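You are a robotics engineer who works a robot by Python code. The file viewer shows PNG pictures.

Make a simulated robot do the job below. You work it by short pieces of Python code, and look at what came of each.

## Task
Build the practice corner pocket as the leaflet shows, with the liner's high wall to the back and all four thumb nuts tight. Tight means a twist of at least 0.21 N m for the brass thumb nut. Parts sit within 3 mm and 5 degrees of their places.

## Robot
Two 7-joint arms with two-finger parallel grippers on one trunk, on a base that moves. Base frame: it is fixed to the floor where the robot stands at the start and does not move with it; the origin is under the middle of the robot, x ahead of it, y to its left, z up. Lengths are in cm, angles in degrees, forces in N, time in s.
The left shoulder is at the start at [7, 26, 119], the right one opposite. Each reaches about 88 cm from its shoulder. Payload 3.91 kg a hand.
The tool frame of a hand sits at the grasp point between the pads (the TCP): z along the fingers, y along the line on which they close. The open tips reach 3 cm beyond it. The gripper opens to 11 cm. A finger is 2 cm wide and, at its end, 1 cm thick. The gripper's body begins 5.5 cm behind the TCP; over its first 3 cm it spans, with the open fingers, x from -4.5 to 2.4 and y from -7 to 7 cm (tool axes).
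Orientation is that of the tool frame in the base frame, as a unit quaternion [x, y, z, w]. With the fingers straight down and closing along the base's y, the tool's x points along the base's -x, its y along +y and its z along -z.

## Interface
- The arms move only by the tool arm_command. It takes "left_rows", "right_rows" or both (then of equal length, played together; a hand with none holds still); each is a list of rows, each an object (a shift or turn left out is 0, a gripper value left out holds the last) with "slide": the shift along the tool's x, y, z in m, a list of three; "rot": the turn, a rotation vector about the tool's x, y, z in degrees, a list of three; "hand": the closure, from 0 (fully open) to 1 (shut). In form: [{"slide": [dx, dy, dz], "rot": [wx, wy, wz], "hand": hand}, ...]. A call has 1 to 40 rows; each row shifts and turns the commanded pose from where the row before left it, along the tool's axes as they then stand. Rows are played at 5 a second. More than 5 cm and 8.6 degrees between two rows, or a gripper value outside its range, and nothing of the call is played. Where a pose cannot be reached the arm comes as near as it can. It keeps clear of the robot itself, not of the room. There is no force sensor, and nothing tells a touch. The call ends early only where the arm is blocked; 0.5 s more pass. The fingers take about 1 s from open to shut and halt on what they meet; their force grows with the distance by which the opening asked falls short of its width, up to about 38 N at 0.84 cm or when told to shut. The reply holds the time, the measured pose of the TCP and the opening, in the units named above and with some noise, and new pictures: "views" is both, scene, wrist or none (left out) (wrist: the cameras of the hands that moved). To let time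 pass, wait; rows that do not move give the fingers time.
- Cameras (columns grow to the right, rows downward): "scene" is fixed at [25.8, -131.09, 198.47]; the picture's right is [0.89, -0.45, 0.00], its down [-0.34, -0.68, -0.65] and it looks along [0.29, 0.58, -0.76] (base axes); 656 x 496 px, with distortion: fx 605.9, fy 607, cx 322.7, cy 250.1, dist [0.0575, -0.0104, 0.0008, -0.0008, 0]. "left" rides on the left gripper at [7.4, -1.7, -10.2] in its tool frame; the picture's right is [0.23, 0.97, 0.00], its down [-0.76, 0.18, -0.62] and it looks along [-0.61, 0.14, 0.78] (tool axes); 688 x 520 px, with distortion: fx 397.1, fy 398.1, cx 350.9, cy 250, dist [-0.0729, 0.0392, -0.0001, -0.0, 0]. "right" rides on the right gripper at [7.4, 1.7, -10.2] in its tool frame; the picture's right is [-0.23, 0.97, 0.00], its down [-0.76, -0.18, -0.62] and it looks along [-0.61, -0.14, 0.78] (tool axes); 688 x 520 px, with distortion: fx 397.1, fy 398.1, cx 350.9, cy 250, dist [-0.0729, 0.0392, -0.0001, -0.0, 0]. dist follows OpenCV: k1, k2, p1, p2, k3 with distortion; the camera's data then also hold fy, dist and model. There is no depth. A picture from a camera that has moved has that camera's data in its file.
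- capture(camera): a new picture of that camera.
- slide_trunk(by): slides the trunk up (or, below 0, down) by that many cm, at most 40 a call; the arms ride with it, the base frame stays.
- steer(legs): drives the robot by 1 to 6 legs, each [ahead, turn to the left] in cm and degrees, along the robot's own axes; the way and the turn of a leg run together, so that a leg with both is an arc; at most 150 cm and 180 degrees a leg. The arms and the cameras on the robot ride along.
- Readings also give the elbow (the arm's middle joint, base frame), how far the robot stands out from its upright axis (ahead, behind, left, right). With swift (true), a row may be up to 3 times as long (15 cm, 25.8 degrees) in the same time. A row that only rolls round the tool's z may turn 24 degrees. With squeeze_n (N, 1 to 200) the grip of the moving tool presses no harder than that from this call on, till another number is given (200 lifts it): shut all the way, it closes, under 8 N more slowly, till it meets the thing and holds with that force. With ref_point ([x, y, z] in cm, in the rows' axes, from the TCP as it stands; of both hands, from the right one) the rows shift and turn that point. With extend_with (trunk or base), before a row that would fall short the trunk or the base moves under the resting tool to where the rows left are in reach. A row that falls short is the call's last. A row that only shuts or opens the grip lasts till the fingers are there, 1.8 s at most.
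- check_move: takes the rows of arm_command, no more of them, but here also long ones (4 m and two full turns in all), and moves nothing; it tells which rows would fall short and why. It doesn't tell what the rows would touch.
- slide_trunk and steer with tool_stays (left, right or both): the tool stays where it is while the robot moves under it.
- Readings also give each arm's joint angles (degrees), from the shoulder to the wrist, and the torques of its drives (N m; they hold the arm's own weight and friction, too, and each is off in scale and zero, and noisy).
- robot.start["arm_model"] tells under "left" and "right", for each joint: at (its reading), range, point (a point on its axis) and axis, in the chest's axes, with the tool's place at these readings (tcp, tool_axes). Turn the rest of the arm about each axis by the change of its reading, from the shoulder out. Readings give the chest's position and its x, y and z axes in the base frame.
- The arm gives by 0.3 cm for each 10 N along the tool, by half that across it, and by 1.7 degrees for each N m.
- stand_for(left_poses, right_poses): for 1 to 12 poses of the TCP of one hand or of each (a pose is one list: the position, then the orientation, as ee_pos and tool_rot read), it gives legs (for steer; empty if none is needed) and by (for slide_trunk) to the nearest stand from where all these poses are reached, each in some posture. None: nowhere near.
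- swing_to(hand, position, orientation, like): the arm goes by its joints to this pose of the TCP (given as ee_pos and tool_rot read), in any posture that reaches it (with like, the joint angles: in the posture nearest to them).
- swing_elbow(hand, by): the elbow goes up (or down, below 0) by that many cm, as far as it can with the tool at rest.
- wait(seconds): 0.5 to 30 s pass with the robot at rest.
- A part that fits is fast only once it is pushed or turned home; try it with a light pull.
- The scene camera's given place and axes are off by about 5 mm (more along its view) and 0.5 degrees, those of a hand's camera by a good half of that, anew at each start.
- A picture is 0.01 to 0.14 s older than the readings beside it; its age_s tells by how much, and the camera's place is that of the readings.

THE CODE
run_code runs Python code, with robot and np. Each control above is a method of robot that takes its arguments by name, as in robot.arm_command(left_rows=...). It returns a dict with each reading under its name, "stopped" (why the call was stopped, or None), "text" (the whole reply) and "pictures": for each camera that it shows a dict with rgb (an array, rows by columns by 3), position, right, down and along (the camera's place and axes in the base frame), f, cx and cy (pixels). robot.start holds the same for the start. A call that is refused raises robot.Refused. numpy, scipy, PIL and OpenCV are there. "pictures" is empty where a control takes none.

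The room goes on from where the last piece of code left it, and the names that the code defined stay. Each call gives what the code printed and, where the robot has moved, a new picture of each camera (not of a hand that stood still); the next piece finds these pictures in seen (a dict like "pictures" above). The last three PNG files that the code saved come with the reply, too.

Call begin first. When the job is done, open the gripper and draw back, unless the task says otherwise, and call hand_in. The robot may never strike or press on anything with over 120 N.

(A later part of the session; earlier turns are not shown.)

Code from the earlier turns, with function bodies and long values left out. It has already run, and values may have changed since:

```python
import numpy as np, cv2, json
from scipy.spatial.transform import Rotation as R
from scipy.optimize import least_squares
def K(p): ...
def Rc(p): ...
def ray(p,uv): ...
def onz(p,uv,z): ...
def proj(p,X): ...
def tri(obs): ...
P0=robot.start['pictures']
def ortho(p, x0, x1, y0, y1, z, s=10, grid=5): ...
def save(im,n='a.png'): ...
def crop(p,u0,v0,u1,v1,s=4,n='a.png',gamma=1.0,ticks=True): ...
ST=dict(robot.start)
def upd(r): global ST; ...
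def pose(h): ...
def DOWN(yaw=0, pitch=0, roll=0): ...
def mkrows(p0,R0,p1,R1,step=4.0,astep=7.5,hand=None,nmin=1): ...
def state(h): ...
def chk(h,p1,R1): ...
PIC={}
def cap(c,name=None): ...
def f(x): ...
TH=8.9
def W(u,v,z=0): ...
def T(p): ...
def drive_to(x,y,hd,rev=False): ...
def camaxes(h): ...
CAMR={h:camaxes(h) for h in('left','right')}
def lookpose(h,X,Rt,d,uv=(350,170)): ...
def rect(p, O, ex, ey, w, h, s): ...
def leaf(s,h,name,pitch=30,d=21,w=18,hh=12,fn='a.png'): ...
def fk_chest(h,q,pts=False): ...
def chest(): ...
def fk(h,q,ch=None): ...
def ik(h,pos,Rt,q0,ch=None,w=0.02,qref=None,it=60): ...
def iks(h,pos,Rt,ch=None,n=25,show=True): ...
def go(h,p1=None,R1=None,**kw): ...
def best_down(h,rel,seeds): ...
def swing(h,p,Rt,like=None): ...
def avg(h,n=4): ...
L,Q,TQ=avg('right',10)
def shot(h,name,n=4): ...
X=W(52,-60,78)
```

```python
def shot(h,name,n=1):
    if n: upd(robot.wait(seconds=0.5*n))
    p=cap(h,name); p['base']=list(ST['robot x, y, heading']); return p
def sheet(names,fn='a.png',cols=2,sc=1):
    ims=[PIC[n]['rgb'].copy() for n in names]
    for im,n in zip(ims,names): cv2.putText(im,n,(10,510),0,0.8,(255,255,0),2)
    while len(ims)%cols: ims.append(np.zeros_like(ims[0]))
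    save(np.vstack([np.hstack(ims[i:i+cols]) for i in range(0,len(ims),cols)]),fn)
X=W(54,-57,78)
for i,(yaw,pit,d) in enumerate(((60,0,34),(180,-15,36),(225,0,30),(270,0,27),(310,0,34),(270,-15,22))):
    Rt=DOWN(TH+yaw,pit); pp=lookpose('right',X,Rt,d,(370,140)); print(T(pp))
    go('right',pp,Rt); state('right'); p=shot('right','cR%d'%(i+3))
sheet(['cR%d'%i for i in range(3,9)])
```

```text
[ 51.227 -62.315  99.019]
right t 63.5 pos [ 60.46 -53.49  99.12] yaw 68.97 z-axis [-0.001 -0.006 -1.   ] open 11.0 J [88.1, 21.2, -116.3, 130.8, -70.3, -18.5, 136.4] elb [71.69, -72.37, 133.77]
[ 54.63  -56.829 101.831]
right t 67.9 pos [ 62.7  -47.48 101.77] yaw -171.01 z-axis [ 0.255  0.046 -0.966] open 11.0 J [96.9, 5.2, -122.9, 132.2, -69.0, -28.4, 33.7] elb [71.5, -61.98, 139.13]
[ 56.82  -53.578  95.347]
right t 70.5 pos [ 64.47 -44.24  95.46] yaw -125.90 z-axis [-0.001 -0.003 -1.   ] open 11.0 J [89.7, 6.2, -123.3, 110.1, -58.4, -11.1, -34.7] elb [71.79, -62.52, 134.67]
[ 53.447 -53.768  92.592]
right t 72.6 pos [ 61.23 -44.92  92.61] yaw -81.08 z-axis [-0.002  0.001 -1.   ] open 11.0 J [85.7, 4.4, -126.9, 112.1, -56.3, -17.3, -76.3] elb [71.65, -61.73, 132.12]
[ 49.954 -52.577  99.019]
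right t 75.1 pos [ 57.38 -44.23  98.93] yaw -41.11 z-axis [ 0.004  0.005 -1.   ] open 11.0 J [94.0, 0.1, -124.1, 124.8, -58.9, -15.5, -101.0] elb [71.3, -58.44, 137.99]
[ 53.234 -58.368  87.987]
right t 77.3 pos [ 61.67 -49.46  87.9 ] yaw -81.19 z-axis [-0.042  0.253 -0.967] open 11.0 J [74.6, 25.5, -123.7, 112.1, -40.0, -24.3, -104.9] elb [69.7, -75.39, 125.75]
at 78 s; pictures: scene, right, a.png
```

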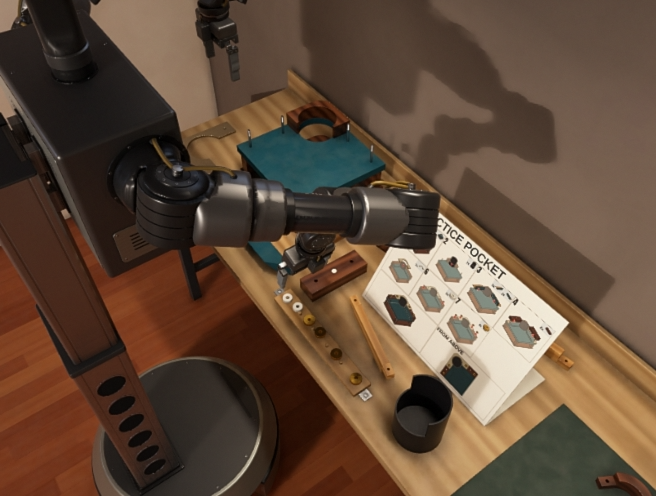

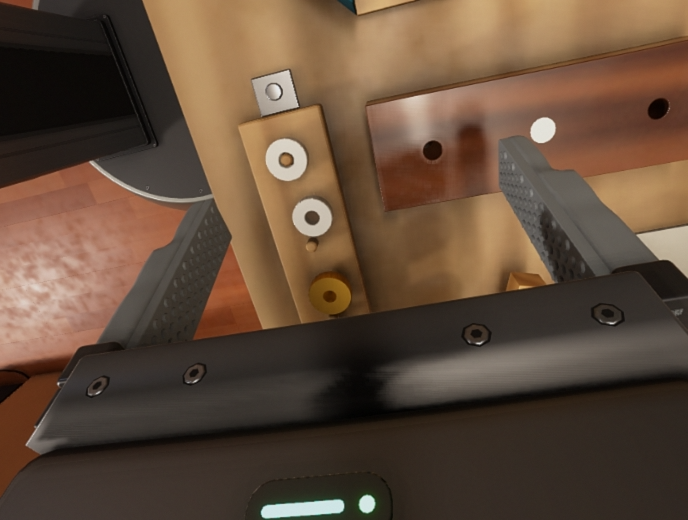

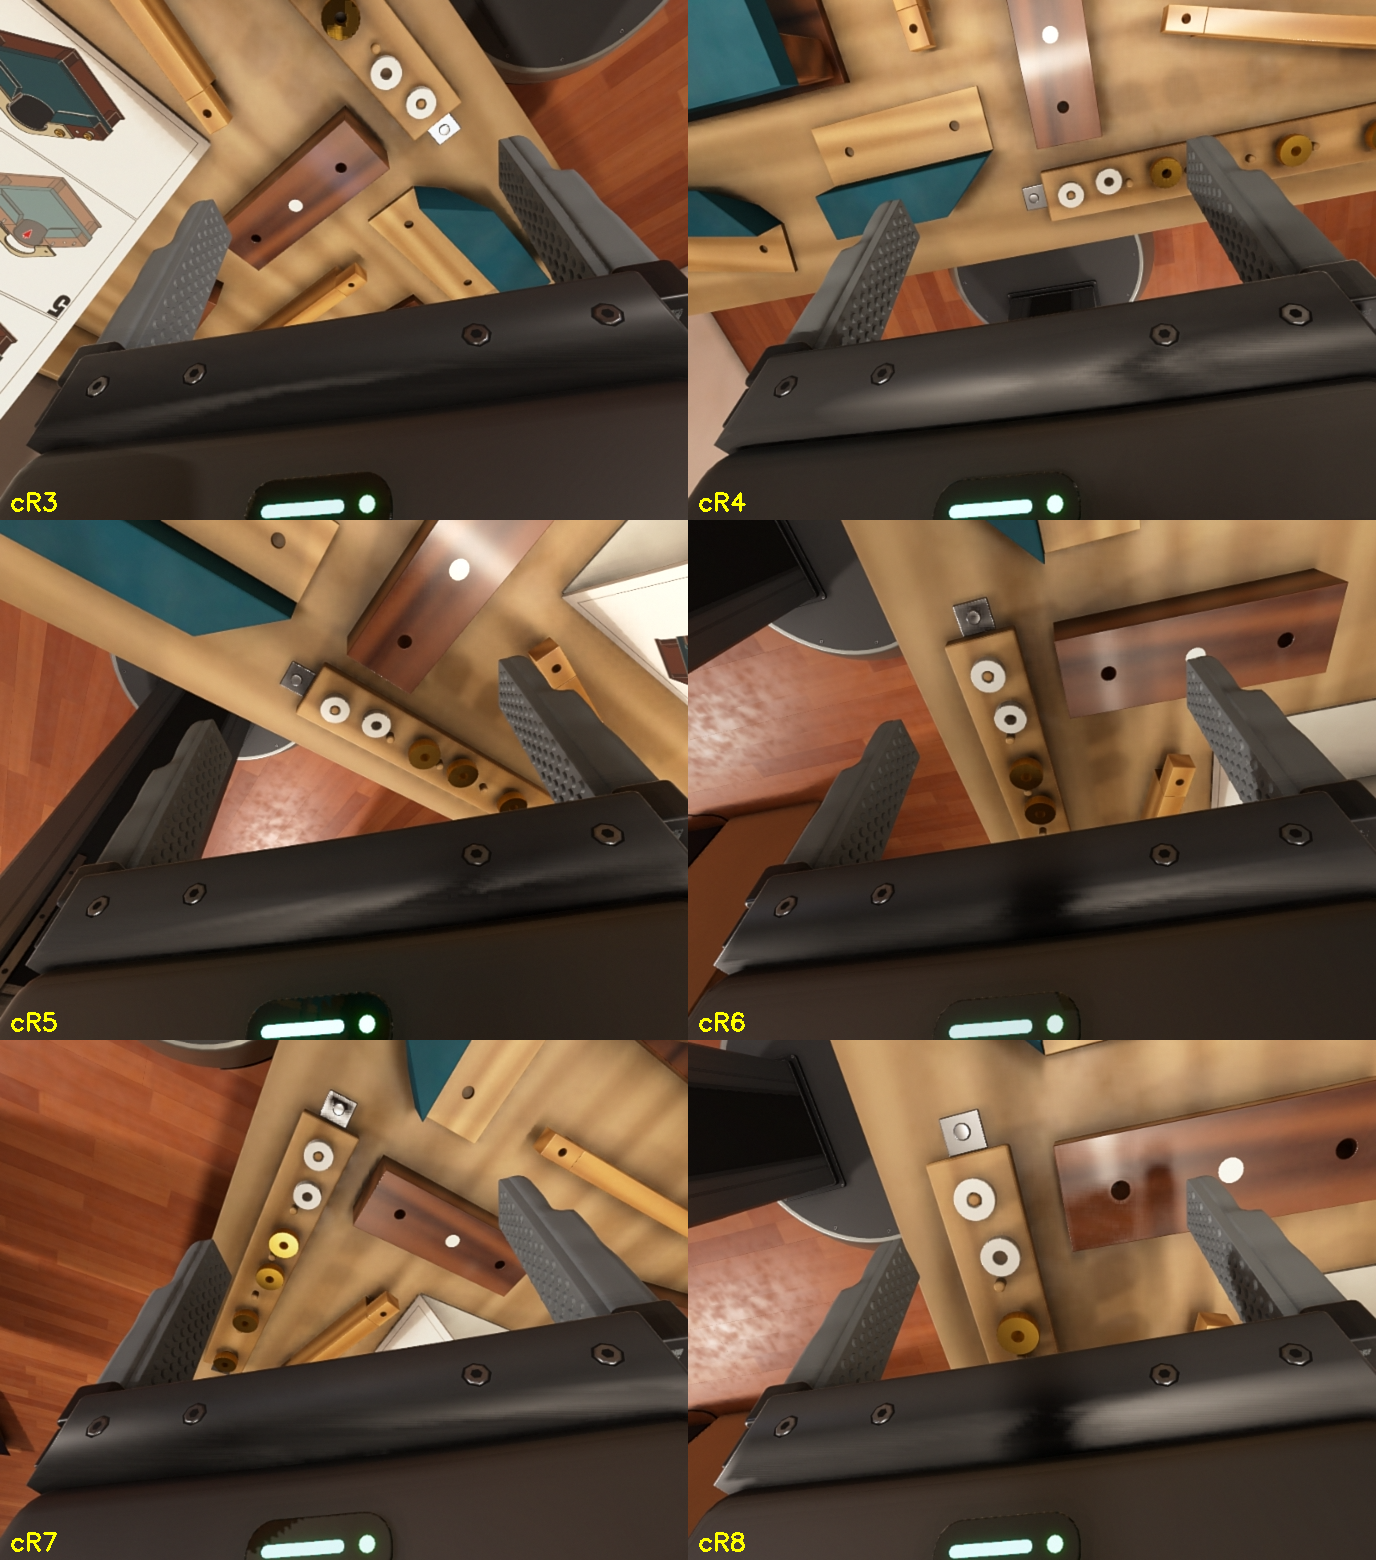

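```python
from scipy.ndimage import map_coordinates, gaussian_filter1d
# nominal camera axes in the tool frame
def nomR(h):
    L=[p['tR'].inv().as_matrix()@Rc(p) for p in PIC.values() if p.get('cam')==h and 'tR' in p]
    if not L: return R.from_matrix(CAMR[h])
    return R.from_matrix(np.array(L)).mean()
NR={'right':nomR('right')}
print(NR['right'].as_matrix(), np.mean([p['tR'].inv().apply(p['position']-p['tp']) for p in PIC.values()],0))
Mx=np.diag([1,-1,1.]); NR['left']=R.from_matrix(Mx@NR['right'].as_matrix()@np.diag([-1,1,1.])); print(NR['left'].as_matrix(),CAMR['left'])
CAL={'right':np.zeros(6),'left':np.zeros(6),'scene':np.zeros(6)}
def cor(p,c=None):
    if p.get('cord'): return p
    c=CAL[p['cam']] if c is None else c
    M=R.from_matrix(Rc(p)).as_matrix(); q=dict(p); q['position']=p['position']+M@c[:3]
    M2=M@R.from_rotvec(np.radians(c[3:6])).as_matrix(); q['right'],q['down'],q['along']=M2.T; q['cord']=True
    return q
def circ(p,C,r,pol=0,band=0.2,n=48,ch=None,nrm=None,it=2,arc=None):
    C=np.array(C,float); im=p['rgb'].astype('f4')
    g=np.log(im.mean(2)+10) if ch is None else ch(im)
    e1,e2=(np.array([1.,0,0]),np.array([0,1.,0])) if nrm is None else nrm
    for k in range(it):
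        a=np.linspace(0,2*np.pi,n,endpoint=False) if arc is None else np.radians(np.linspace(arc[0],arc[1],n))
        rr=np.linspace(max(r-band,0.03),r+band,41)
        D=np.outer(np.cos(a),e1)+np.outer(np.sin(a),e2)
        uv=proj(p,(C+D[:,None,:]*rr[None,:,None]).reshape(-1,3))
        if uv[:,0].min()<0 or uv[:,1].min()<0 or uv[:,0].max()>g.shape[1]-1 or uv[:,1].max()>g.shape[0]-1: return None
        pr=map_coordinates(g,[uv[:,1],uv[:,0]],order=3,prefilter=False).reshape(n,41)
        d=gaussian_filter1d(pr,1.5,axis=1,order=1); d=np.abs(d) if pol==0 else d*pol
        re=rr[d.argmax(1)]; xy=np.c_[re*np.cos(a),re*np.sin(a)]
        s=least_squares(lambda x:np.hypot(*(xy-x[:2]).T)-x[2],[0,0,r],loss='cauchy',f_scale=0.02)
        C=C+s.x[0]*e1+s.x[1]*e2; rfit=s.x[2]; q=np.mean(np.abs(s.fun)<0.035)
    return C,rfit,q,proj(p,C)[0]
man={'dot':{'cR1':(195,83),'cR3':(295.5,205.5),'cR7':(452.5,201),'cR8':(543,130)},
 'h1':{'cR0':(315.5,67),'cR3':(341,167.5),'cR7':(399.5,174),'cR8':(432,150)},
 'h2':{'cR1':(94,25),'cR3':(256,238.5),'cR7':(499.5,224.5),'cR8':(658,108)},
 's1':{'cR0':(337,182),'cR3':(421.5,103.5),'cR7':(318,116),'cR8':(286,159.5)},
 's2':{'cR0':(386.5,163.5),'cR3':(386,74),'cR7':(307,156.5),'cR8':(312,218)},
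 'cb':{'cR0':(165.5,89),'cR2':(338.5,274),'cR7':(468,52.5),'cR5':(278,20)},
 'st':{'cR2':(169,42),'cR3':(207,114),'cR7':(383.5,274),'cR5':(556,148.5)}}
F={}
for k,o in man.items():
    X,res=tri([(PIC[n],uv) for n,uv in o.items()]); F[k]=X; print(k,T(X),res)
spec={'dot':(0.6,-1),'h1':(0.42,1),'h2':(0.42,1),'s1':(0.42,1),'s2':(0.42,1),'cb':(0.42,1),'st':(0.33,1)}
OBS=[]
for k in F:
    for i in range(9):
        n='cR%d'%i; c=circ(PIC[n],F[k],spec[k][0],spec[k][1],band=0.3,it=3,ch=(lambda im:np.log(im[...,2]+10)) if k[0]=='s' and k!='st' else None)
        if c is not None:
            print(k,n,'r %.2f q %.2f'%(c[1],c[2]),c[3],c[0]-F[k])
            if c[2]>0.75 and abs(c[1]-spec[k][0])<0.08: OBS.append((k,n,c[3]))
```

```text
[[-0.227 -0.762 -0.606]
 [ 0.974 -0.178 -0.142]
 [ 0.    -0.623  0.782]] [  7.375   1.699 -10.325]
[[ 0.227 -0.762 -0.606]
 [ 0.974  0.178  0.142]
 [-0.    -0.623  0.782]] [[ 0.228 -0.762 -0.606]
 [ 0.974  0.178  0.143]
 [-0.001 -0.623  0.783]]
dot [ 62.341 -57.855  79.932] [[-2.1, 0.7], [-0.5, -0.5], [-2.3, 0.2], [1.2, -2.3]]
h1 [ 56.944 -57.776  79.961] [[-3.7, -0.9], [-0.6, -0.6], [-2.4, 1.1], [0.5, -1.1]]
h2 [ 67.699 -57.936  79.865] [[-1.8, 0.5], [-0.3, -0.6], [-1.9, 0.0], [2.3, -2.5]]
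s1 [ 49.188 -56.938  78.371] [[-2.8, -1.1], [-1.0, -0.5], [-2.0, 1.4], [-1.2, -0.8]]
s2 [ 49.782 -60.48   78.435] [[-2.4, -0.8], [-0.7, -0.5], [-1.7, 1.4], [-0.5, -1.0]]
cb [ 57.354 -47.741  76.798] [[-3.7, -2.1], [-1.1, -0.1], [-2.8, -0.4], [-0.1, 1.7]]
st [ 61.283 -67.836  79.818] [[-2.8, 1.4], [-0.2, -0.5], [-1.1, -0.5], [-0.6, -0.1]]
dot cR1 r 0.61 q 1.00 [194.671  83.259] [-0.066 -0.086  0.   ]
dot cR2 r 0.63 q 1.00 [227.172 206.585] [-0.133 -0.049  0.   ]
dot cR3 r 0.63 q 1.00 [295.232 205.356] [0.008 0.043 0.   ]
dot cR4 r 0.61 q 1.00 [361.717  34.26 ] [-0.06   0.091  0.   ]
dot cR5 r 0.61 q 1.00 [458.792  49.35 ] [0.09  0.091 0.   ]
dot cR6 r 0.61 q 0.62 [507.203 136.65 ] [0.122 0.032 0.   ]
dot cR7 r 0.63 q 1.00 [452.089 200.62 ] [0.092 0.134 0.   ]
dot cR8 r 0.61 q 1.00 [542.481 129.901] [-0.07 -0.1   0.  ]
h1 cR0 r 0.45 q 1.00 [314.695  67.371] [-0.074 -0.146  0.   ]
h1 cR1 r 0.44 q 1.00 [282.101 133.061] [-0.012 -0.098  0.   ]
h1 cR2 r 0.43 q 1.00 [304.548 191.072] [-0.093 -0.057  0.   ]
h1 cR3 r 0.41 q 1.00 [340.563 167.475] [0.019 0.048 0.   ]
h1 cR4 r 0.45 q 1.00 [374.574 106.649] [-0.034  0.109  0.   ]
h1 cR5 r 0.45 q 1.00 [404.225 121.307] [0.143 0.148 0.   ]
h1 cR6 r 0.45 q 1.00 [420.114 153.104] [0.131 0.084 0.   ]
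h1 cR7 r 0.42 q 1.00 [399.349 173.97 ] [0.084 0.186 0.   ]
h1 cR8 r 0.46 q 1.00 [432.129 150.093] [-0.019 -0.058  0.   ]
h2 cR1 r 0.45 q 1.00 [94.322 24.962] [-0.075 -0.096  0.   ]
h2 cR2 r 0.43 q 0.92 [155.785 220.556] [-0.145 -0.059  0.   ]
h2 cR3 r 0.41 q 0.92 [255.659 237.998] [0.013 0.008 0.   ]
h2 cR6 r 0.44 q 1.00 [596.906 119.619] [ 0.166 -0.011  0.   ]
h2 cR7 r 0.41 q 1.00 [499.324 224.252] [0.109 0.113 0.   ]
h2 cR8 r 0.45 q 1.00 [657.74  108.386] [-0.085 -0.124  0.   ]
s1 cR0 r 0.41 q 1.00 [336.272 181.387] [-0.048 -0.139  0.   ]
s1 cR1 r 0.42 q 1.00 [381.978 191.126] [-0.008 -0.093  0.   ]
s1 cR2 r 0.42 q 1.00 [422.987 166.516] [-0.072 -0.035  0.   ]
s1 cR3 r 0.41 q 1.00 [420.695 103.607] [0.009 0.049 0.   ]
s1 cR4 r 0.41 q 0.94 [382.527 194.979] [-0.059  0.112  0.   ]
s1 cR5 r 0.42 q 1.00 [334.501 190.064] [0.13  0.142 0.   ]
s1 cR6 r 0.41 q 0.98 [299.427 156.342] [0.097 0.096 0.   ]
s1 cR7 r 0.41 q 1.00 [317.778 116.233] [0.063 0.161 0.   ]
s1 cR8 r 0.41 q 0.98 [285.675 159.668] [ 0.039 -0.055  0.   ]
s2 cR0 r 0.41 q 1.00 [386.337 163.539] [-0.069 -0.145  0.   ]
s2 cR1 r 0.41 q 1.00 [406.284 146.026] [-0.021 -0.111  0.   ]
s2 cR2 r 0.41 q 1.00 [406.837 116.836] [-0.11  -0.065  0.   ]
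s2 cR3 r 0.41 q 1.00 [385.78   73.459] [-0.036  0.017  0.   ]
s2 cR4 r 0.38 q 1.00 [420.534 181.345] [-0.069  0.082  0.   ]
s2 cR5 r 0.39 q 1.00 [375.892 205.295] [0.132 0.161 0.   ]
s2 cR6 r 0.40 q 1.00 [322.023 199.437] [0.074 0.083 0.   ]
s2 cR7 r 0.39 q 1.00 [306.79  156.524] [0.035 0.174 0.   ]
s2 cR8 r 0.42 q 1.00 [311.609 217.412] [ 0.002 -0.024  0.   ]
cb cR0 r 0.45 q 1.00 [165.272  89.077] [-0.148 -0.178  0.   ]
cb cR1 r 0.44 q 0.69 [227.119 221.186] [-0.064 -0.04   0.   ]
cb cR2 r 0.43 q 1.00 [338.346 273.959] [-0.082  0.015  0.   ]
cb cR3 r 0.43 q 1.00 [408.348 223.697] [0.051 0.08  0.   ]
cb cR4 r 0.47 q 1.00 [265.936 125.406] [-0.094  0.116  0.   ]
cb cR5 r 0.47 q 1.00 [277.755  20.179] [0.064 0.059 0.   ]
cb cR7 r 0.47 q 1.00 [467.59   52.097] [0.144 0.108 0.   ]
st cR2 r 0.31 q 1.00 [169.023  41.777] [-0.174 -0.064  0.   ]
st cR3 r 0.30 q 0.92 [206.801 113.102] [-0.023 -0.025  0.   ]
st cR4 r 0.32 q 1.00 [497.773  18.196] [-0.112 -0.019  0.   ]
st cR5 r 0.30 q 1.00 [555.942 148.074] [ 0.039 -0.009  0.   ]
st cR6 r 0.28 q 1.00 [491.274 261.848] [ 0.078 -0.14   0.   ]
st cR7 r 0.27 q 1.00 [382.912 273.706] [0.057 0.014 0.   ]
st cR8 r 0.33 q 0.38 [533.122 305.015] [0.16  0.016 0.   ]
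at 78 s; pictures: none, as the robot has not moved
```

```python
for n,p in PIC.items(): print(n,p['tR'].inv().apply(p['position']-p['tp']),np.degrees((NR['right'].inv()*p['tR'].inv()*R.from_matrix(Rc(p))).as_rotvec()))
def BA(OBS,F,cams,perview=0.0,verbose=True,fixF=()):
    ks=[k for k in F if k not in fixF and any(o[0]==k for o in OBS)]; vs=sorted({o[1] for o in OBS})
    def unpack(x):
        cal={c:x[6*i:6*i+6] for i,c in enumerate(cams)}; o=6*len(cams)
        FF=dict(F); FF.update({k:x[o+3*i:o+3*i+3] for i,k in enumerate(ks)}); o+=3*len(ks)
        dv={v:x[o+3*i:o+3*i+3] for i,v in enumerate(vs)} if perview else {v:np.zeros(3) for v in vs}
        return cal,FF,dv
    def f(x):
        cal,FF,dv=unpack(x); r=[]
        pc={v:cor(PIC[v],cal.get(PIC[v]['cam'],CAL[PIC[v]['cam']])) for v in vs}
        for k,v,uv in OBS: r.append((proj(pc[v],FF[k]-dv[v])[0]-uv)/0.25)
        for c in cams: r.append(cal[c]/0.4)
        if perview: r+= [dv[v]/perview for v in vs]
        return np.concatenate(r)
    x0=np.concatenate([CAL[c] for c in cams]+[F[k] for k in ks]+([np.zeros(3*len(vs))] if perview else []))
    s=least_squares(f,x0,loss='soft_l1'); cal,FF,dv=unpack(s.x)
    cov=np.linalg.inv(s.jac.T@s.jac); sd=np.sqrt(np.diag(cov))
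    res=s.fun[:2*len(OBS)].reshape(-1,2)*0.25
    if verbose:
        print('rms px',np.sqrt((res**2).mean()))
        for i,c in enumerate(cams): print(c,cal[c],sd[6*i:6*i+6])
        for k in ks: print(k,T(FF[k]))
        for v in vs: print(v,np.mean([r for r,o in zip(res,OBS) if o[1]==v],0),dv[v])
    return cal,FF,dv
cal,FF,dv=BA(OBS,F,['right']); cal,FF,dv=BA(OBS,F,['right'],perview=0.06)
```

```text
leaf0 [  7.255   1.779 -10.341] [-0.066 -0.022  0.077]
L12 [  7.305   1.691 -10.251] [-0.025 -0.142 -0.092]
L3 [  7.444   1.699 -10.326] [-0.222 -0.059  0.057]
L4 [  7.412   1.603 -10.339] [0.114 0.053 0.082]
L7 [  7.263   1.563 -10.383] [0.118 0.163 0.041]
L6 [  7.418   1.706 -10.391] [-0.035  0.023  0.012]
L5 [  7.29    1.71  -10.285] [ 0.059  0.034 -0.069]
cR0 [  7.362   1.784 -10.255] [0.051 0.09  0.087]
cR1 [  7.456   1.671 -10.312] [-0.133 -0.042 -0.023]
cR2 [  7.336   1.606 -10.32 ] [ 0.086  0.034 -0.009]
cR3 [  7.195   1.659 -10.252] [ 0.032 -0.016  0.017]
cR4 [  7.428   1.799 -10.294] [ 0.016 -0.139 -0.056]
cR5 [  7.491   1.765 -10.289] [ 0.076 -0.107 -0.174]
cR6 [  7.48    1.713 -10.401] [-0.112  0.063  0.179]
cR7 [  7.353   1.817 -10.294] [ 0.045  0.084 -0.034]
cR8 [  7.507   1.613 -10.467] [-0.006 -0.017 -0.095]
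rms px 0.6308641816528412
right [-0.131 -0.158 -0.902 -0.319  0.173 -0.418] [0.045 0.03  0.087 0.062 0.111 0.21 ]
dot [ 62.807 -57.732  79.348]
h1 [ 57.168 -57.69   79.363]
h2 [ 68.464 -57.801  79.327]
s1 [ 49.012 -56.88   77.752]
s2 [ 49.627 -60.617  77.769]
cb [ 57.462 -47.268  76.363]
st [ 61.697 -68.264  79.278]
cR0 [-0.452 -0.319] [0. 0. 0.]
cR1 [0.435 0.344] [0. 0. 0.]
cR2 [-0.486 -0.166] [0. 0. 0.]
cR3 [0.074 0.284] [0. 0. 0.]
cR4 [ 0.674 -0.102] [0. 0. 0.]
cR5 [0.028 0.729] [0. 0. 0.]
cR6 [-0.578 -0.863] [0. 0. 0.]
cR7 [-0.249 -0.167] [0. 0. 0.]
cR8 [ 1.306 -0.039] [0. 0. 0.]
rms px 0.07201586287336881
right [-0.077 -0.193 -0.146 -0.098  0.02  -0.104] [0.07  0.123 0.203 0.076 0.183 0.258]
dot [ 62.521 -57.803  79.457]
h1 [ 57.059 -57.712  79.408]
h2 [ 67.979 -57.896  79.407]
s1 [ 49.128 -56.868  77.808]
s2 [ 49.702 -60.498  77.817]
cb [ 57.419 -47.553  76.421]
st [ 61.385 -68.033  79.399]
cR0 [-0.014 -0.006] [0.105 0.092 0.025]
cR1 [-0.008  0.006] [-0.002  0.034 -0.007]
cR2 [ 0.003 -0.   ] [0.034 0.012 0.009]
cR3 [0.018 0.008] [-0.058  0.003  0.035]
cR4 [ 0.012 -0.003] [-0.008 -0.109  0.008]
cR5 [0.003 0.013] [-0.027 -0.066  0.007]
cR6 [-0.002 -0.003] [-0.024 -0.009 -0.129]
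cR7 [-0.007 -0.001] [-0.042 -0.015  0.004]
cR8 [ 0.011 -0.007] [ 0.1    0.029 -0.02 ]
at 78 s; pictures: none, as the robot has not moved
```

```python
def grip(h,op=None,hand=None,sq=None,n=1):
    if hand is None: hand=1-op/11.0
    a={h+'_rows':[{'hand':float(hand)}]*n}
    if sq is not None:a['squeeze_n']=sq
    r=upd(robot.arm_command(**a)); return r
go('right',W(54,-72,97),DOWN(TH+180,-10))
for i,op in enumerate((11,8,5,2,0)):
    grip('right',op); p=shot('right','fR%d'%i); print(op,p['open'],ST['right_ee_pos'],p['position'])
ims=[crop(PIC['fR%d'%i],180,110,560,280,3,None,gamma=0.7) for i in (0,2,3,4)]
save(np.vstack(ims[:2]),'a.png');save(np.vstack(ims[2:]),'b.png')
```

```text
11 11.0 [64.53, -62.75, 97.32] [ 70.11 -63.67 108.63]
8 8.02 [64.54, -62.74, 97.31] [ 70.13 -63.66 108.61]
5 4.99 [64.56, -62.73, 97.29] [ 70.15 -63.66 108.6 ]
2 1.99 [64.57, -62.73, 97.38] [ 70.16 -63.65 108.68]
0 0.0 [64.52, -62.74, 97.29] [ 70.24 -63.54 108.65]
at 87 s; pictures: scene, right, a.png, b.png
```

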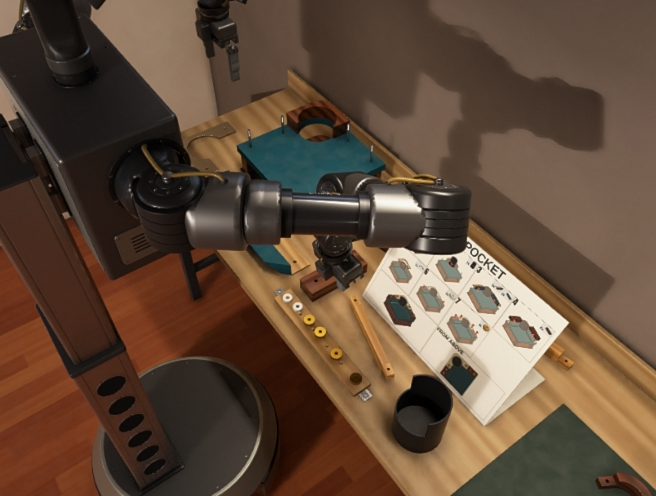

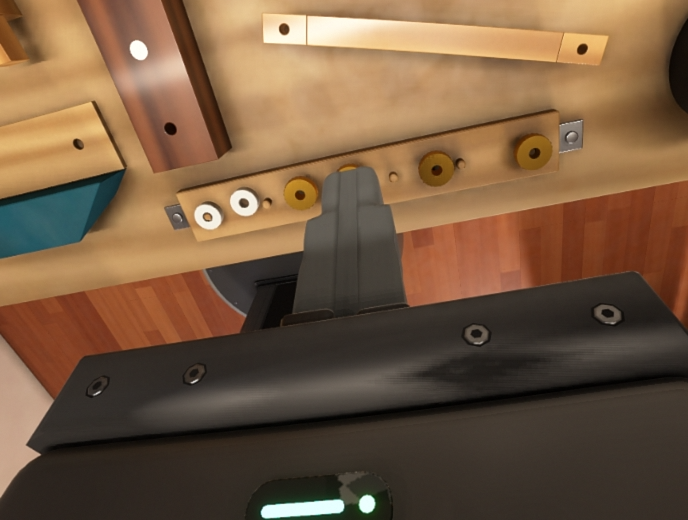

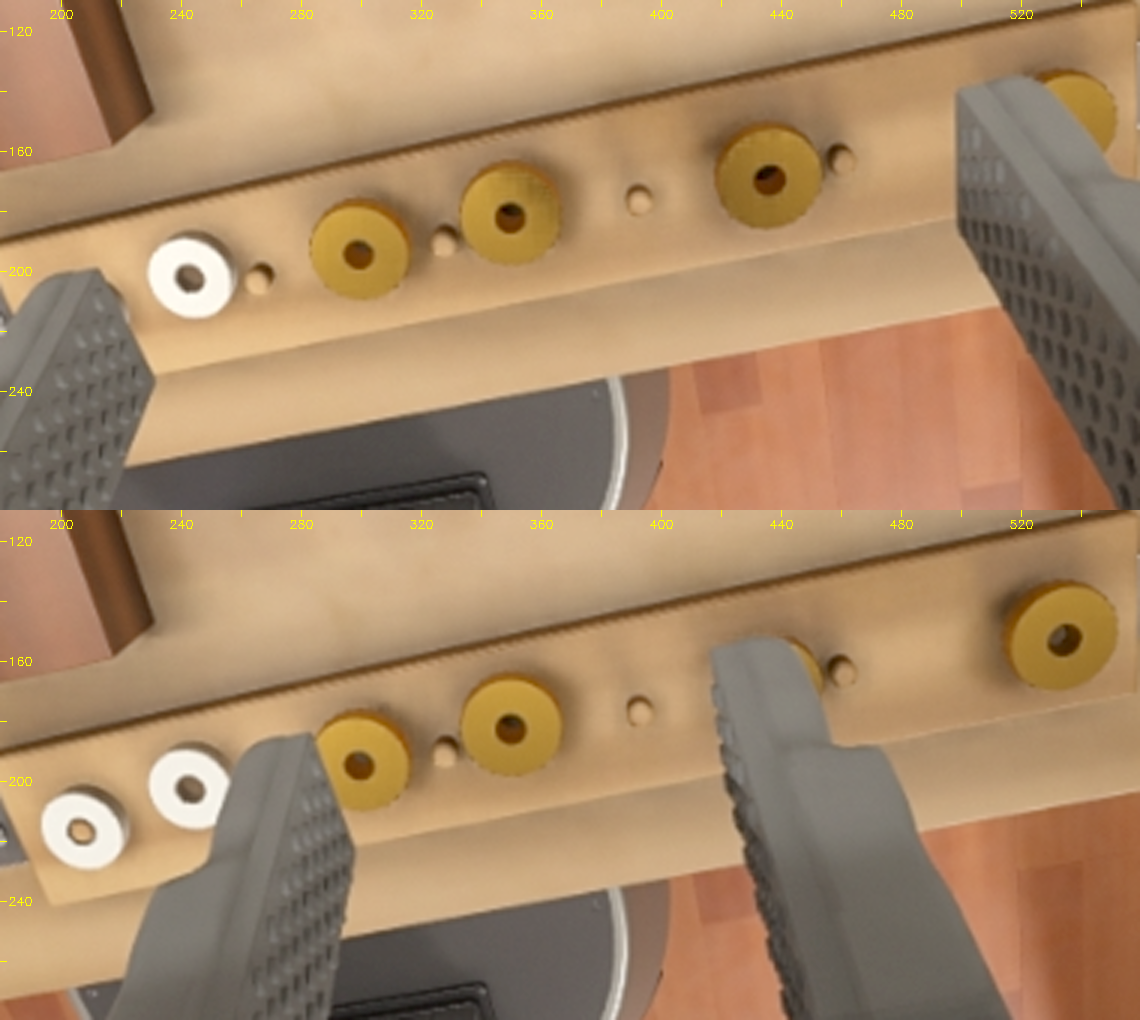

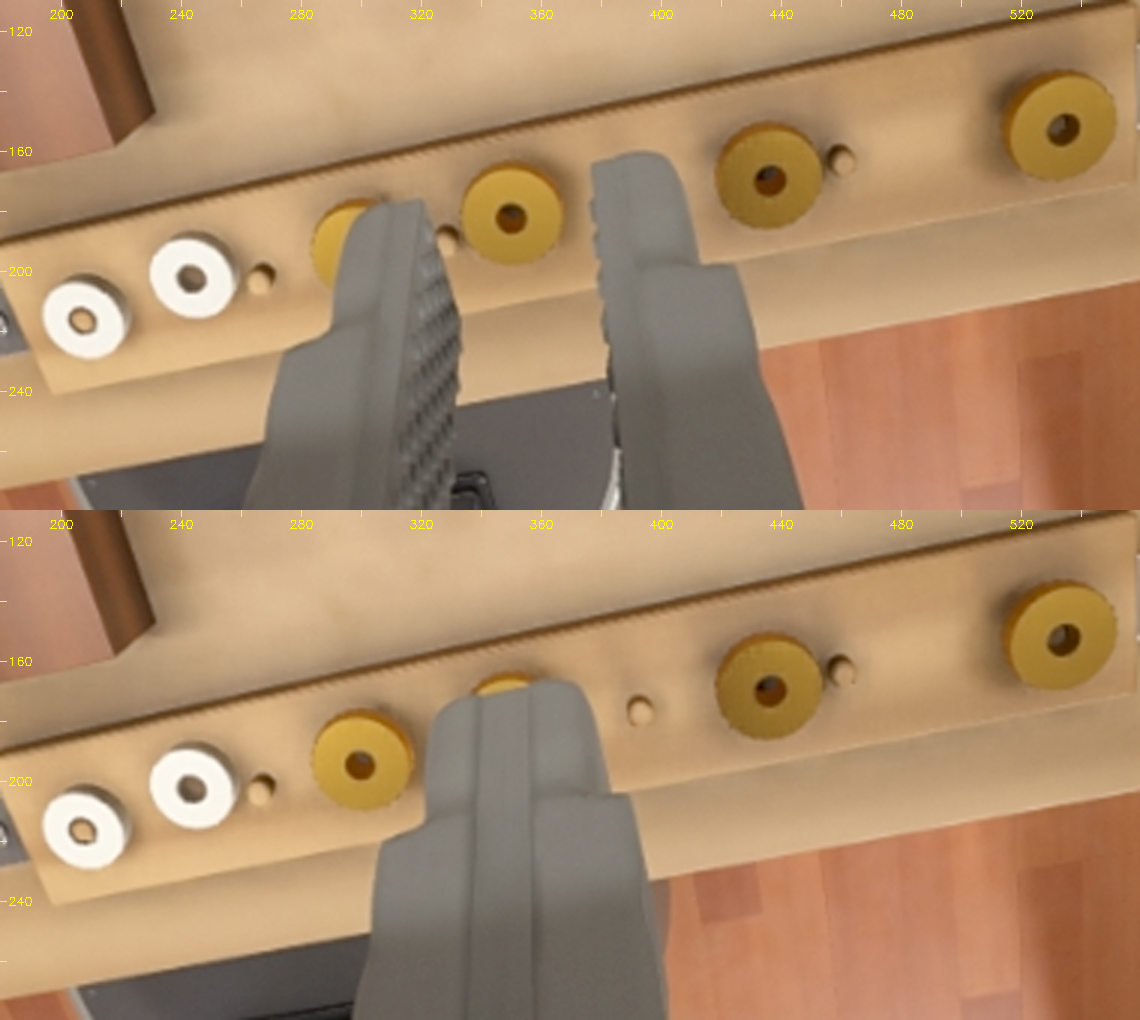

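```python
NP={'right':np.array([7.385,1.70,-10.32]),'left':np.array([7.385,-1.70,-10.1])}
CAL['right']=cal['right'].copy()
def toolcam(h,c=None):
    c=CAL[h] if c is None else c
    M=NR[h].as_matrix(); q=dict(P0[h]); q['cam']=h; q['position']=NP[h]+M@c[:3]
    q['right'],q['down'],q['along']=(M@R.from_rotvec(np.radians(c[3:6])).as_matrix()).T; q['cord']=True; return q
tc=toolcam('right'); print(tc['position'])
def tips(tc,obs):
    def f(x): return np.concatenate([proj(tc,[x[0]+sx*x[3],x[1]+sy*(op/2+x[4]*0),x[2]])[0]-uv for op,sy,sx,uv in obs])
    s=least_squares(f,[0,0,3,1,0]); print(s.x,np.round(s.fun,1))
TIPR=[(11,-1,1,(212.3,199.5)),(11,-1,-1,(231.3,235.5)),(11,1,1,(498.7,140)),(11,1,-1,(498.7,186.5)),(4.99,-1,1,(283,183.7)),(4.99,-1,-1,(297.7,222)),(4.99,1,1,(417,156)),(1.99,-1,1,(319.5,176)),(1.99,1,1,(377,164))]
tips(tc,TIPR); tips(toolcam('right',np.zeros(6)),TIPR)
grip('right',11)
```

```text
[  7.638   1.68  -10.314]
[0.067 0.021 2.974 0.93  0.   ] [-0.7 -0.1 -0.6  1.   0.4 -0.7  0.6 -2.   1.   0.1  1.2  1.1 -1.9  0.3
  2.6 -0.3 -2.6  0.7]
[-0.164  0.045  2.981  0.928  0.   ] [-0.6  0.2 -0.5  1.3  0.3 -1.   0.6 -2.3  1.1  0.2  1.2  1.2 -2.   0.2
  2.6 -0.3 -2.6  0.7]
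at 88 s; pictures: scene, right
```

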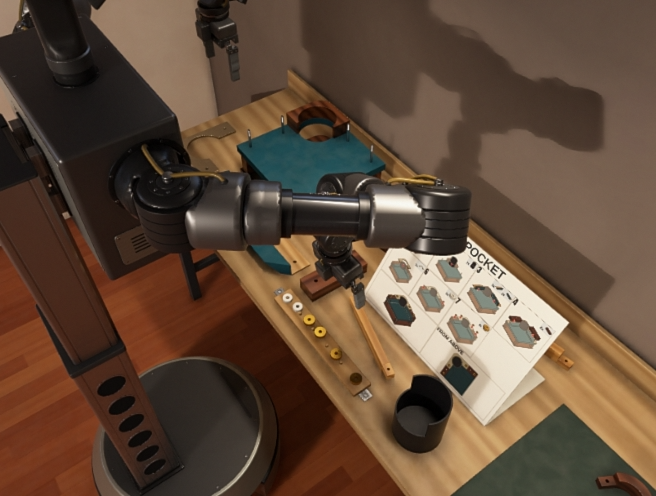

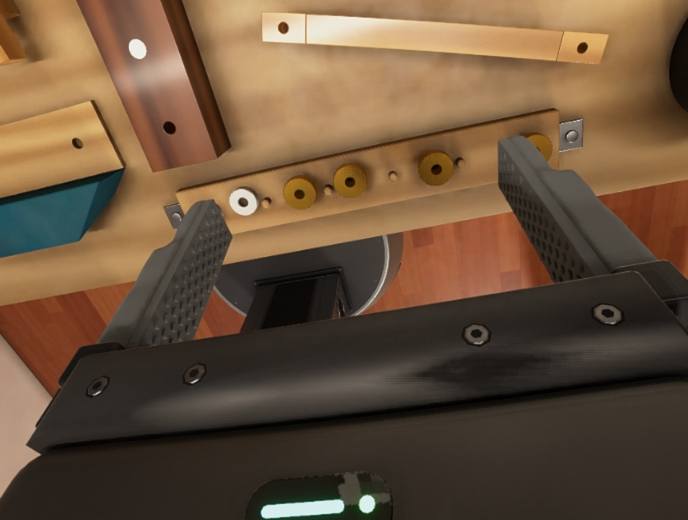

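```python
def tips(tc,obs):
    def f(x): return np.concatenate([proj(tc,[x[0]+sx*x[3],x[1]+sy*(op/2+x[4]),x[2]])[0]-uv for op,sy,sx,uv in obs])
    s=least_squares(f,[0,0,3,1,0]); print(s.x,np.round(s.fun,1))
tips(tc,TIPR)
def fuse(p):
    # average the two noisy readings of the tool's pose, give the calibrated camera
    h=p['cam']; R2=R.from_matrix(Rc(p))*NR[h].inv(); Rt=R.concatenate([R2,p['tR']]).mean()
    tp=0.5*(p['tp']+p['position']-Rt.apply(NP[h])); q=dict(p); q['tp']=tp;q['tR']=Rt
    q['position']=tp+Rt.apply(NP[h]); q['right'],q['down'],q['along']=(Rt*NR[h]).as_matrix().T; return q
for n in PIC: PIC[n]=fuse(PIC[n])
def shot(h,name,n=1):
    if n: upd(robot.wait(seconds=0.5*n))
    p=fuse(cap(h)); p['base']=list(ST['robot x, y, heading']); PIC[name]=p; return cor(p)
cal,FF,dv=BA(OBS,F,['right'],perview=0.045,verbose=True); CAL['right']=cal['right']; tips(toolcam('right'),TIPR)
X=W(54,-100,83)
for i,(yaw,pit,d) in enumerate(((180,-15,30),(110,0,30),(270,0,30))):
    Rt=DOWN(TH+yaw,pit); pp=lookpose('right',X,Rt,d,(370,140)); print(T(pp))
    go('right',pp,Rt); state('right'); p=shot('right','li%d'%i); save(p['rgb'],'abc'[i]+'.png')
```

```text
[-0.149 -0.021  3.354  0.955  0.128] [ 0.2 -0.2  0.2  0.9 -0.3 -0.5 -0.  -1.9 -0.2  0.3  0.   1.3 -0.3  0.
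  0.3  0.2  0.2  0.2]
rms px 0.07139055136268167
right [-0.056 -0.222 -0.198 -0.097 -0.041  0.03 ] [0.061 0.095 0.169 0.073 0.17  0.24 ]
dot [ 62.531 -57.853  79.379]
h1 [ 57.047 -57.745  79.327]
h2 [ 68.013 -57.96   79.324]
s1 [ 49.084 -56.876  77.719]
s2 [ 49.651 -60.524  77.728]
cb [ 57.438 -47.547  76.337]
st [ 61.361 -68.124  79.321]
cR0 [-0.    -0.019] [ 0.073 -0.001 -0.01 ]
cR1 [-0.013  0.012] [-0.005  0.038  0.001]
cR2 [-0.004 -0.007] [ 0.049 -0.005 -0.006]
cR3 [0.016 0.015] [-0.02   0.031  0.025]
cR4 [ 0.016 -0.002] [-0.006 -0.118  0.021]
cR5 [-0.002  0.002] [-0.012 -0.008 -0.015]
cR6 [-0.01  -0.009] [-0.037 -0.026 -0.067]
cR7 [ 0.001 -0.006] [-0.011  0.017  0.001]
cR8 [0.001 0.011] [0.009 0.009 0.029]
[-0.099  0.001  3.333  0.954  0.128] [ 0.2  0.1  0.3  1.1 -0.4 -0.9  0.  -2.3 -0.2  0.5  0.1  1.4 -0.3 -0.1
  0.2  0.3  0.1  0.1]
[ 53.774 -99.574 100.898]
right t 90.5 pos [ 68.65 -90.09 101.07] yaw -170.84 z-axis [ 0.256  0.038 -0.966] open 10.95 J [91.2, 87.8, -115.0, 114.4, -54.0, -15.4, -68.9] elb [43.91, -103.34, 135.97]
[  55.91  -104.002  100.347]
right t 93.3 pos [ 71.25 -93.99 100.18] yaw 118.66 z-axis [ 0.     0.004 -1.   ] open 10.95 J [88.8, 76.9, -111.7, 93.7, -67.1, -1.5, -3.5] elb [50.69, -100.79, 135.76]
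[ 53.574 -95.586 100.347]
right t 98.7 pos [ 67.8  -86.17 100.39] yaw -81.33 z-axis [ 0.  0. -1.] open 10.95 J [94.4, 74.7, -120.2, 111.5, -65.3, -8.1, -145.3] elb [52.02, -99.79, 136.9]
at 99 s; pictures: scene, right, a.png, b.png, c.png
```

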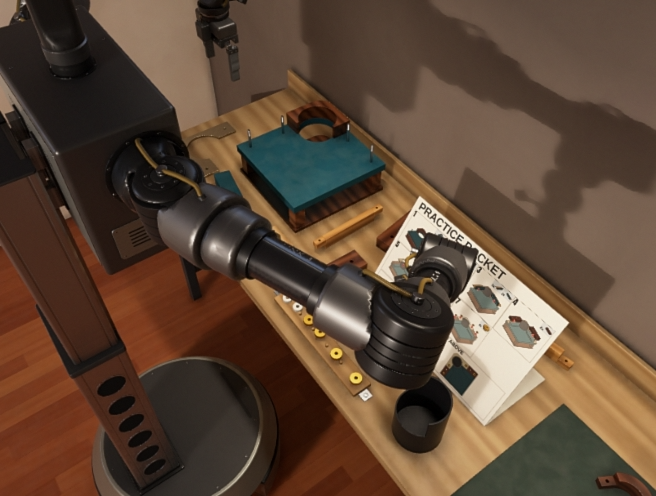

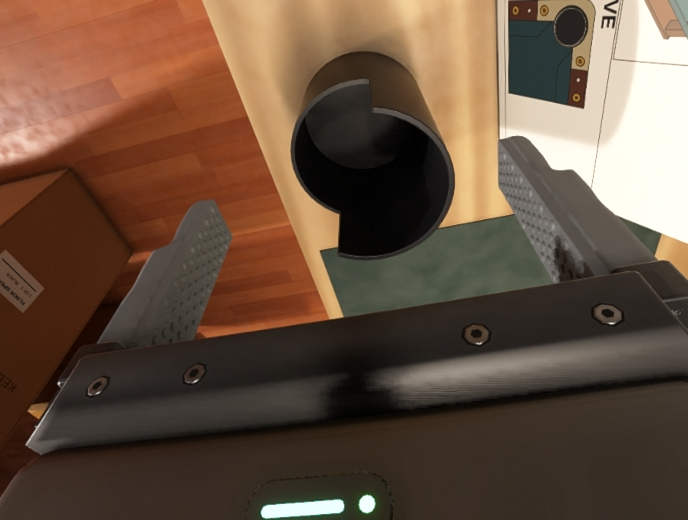

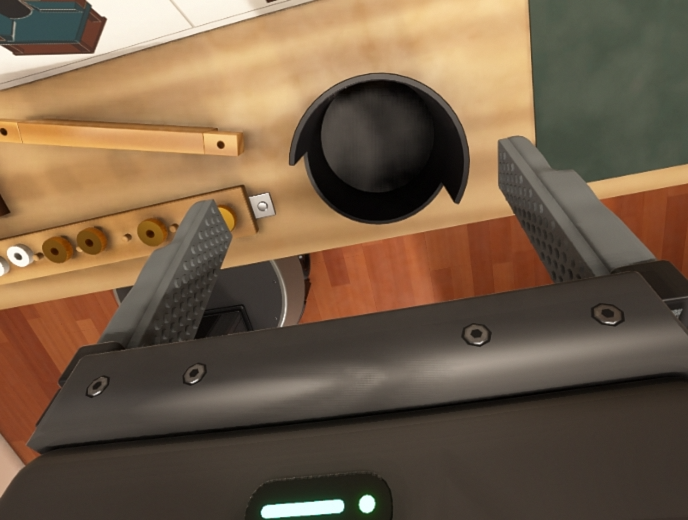

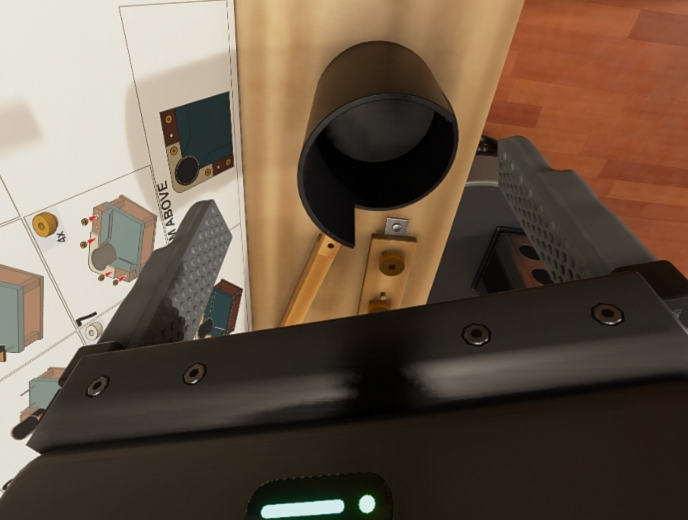

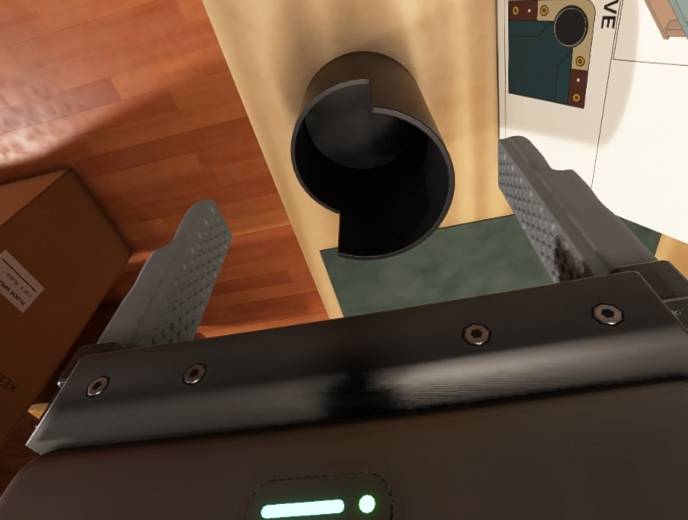

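```python
crop(PIC['li0'],275,60,485,240,5,'a.png',gamma=0.5);crop(PIC['li1'],280,30,475,260,5,'b.png',gamma=0.5);crop(PIC['li2'],275,40,470,270,5,'c.png',gamma=0.5);
```

```text
at 99 s; pictures: a.png, b.png, c.png
```

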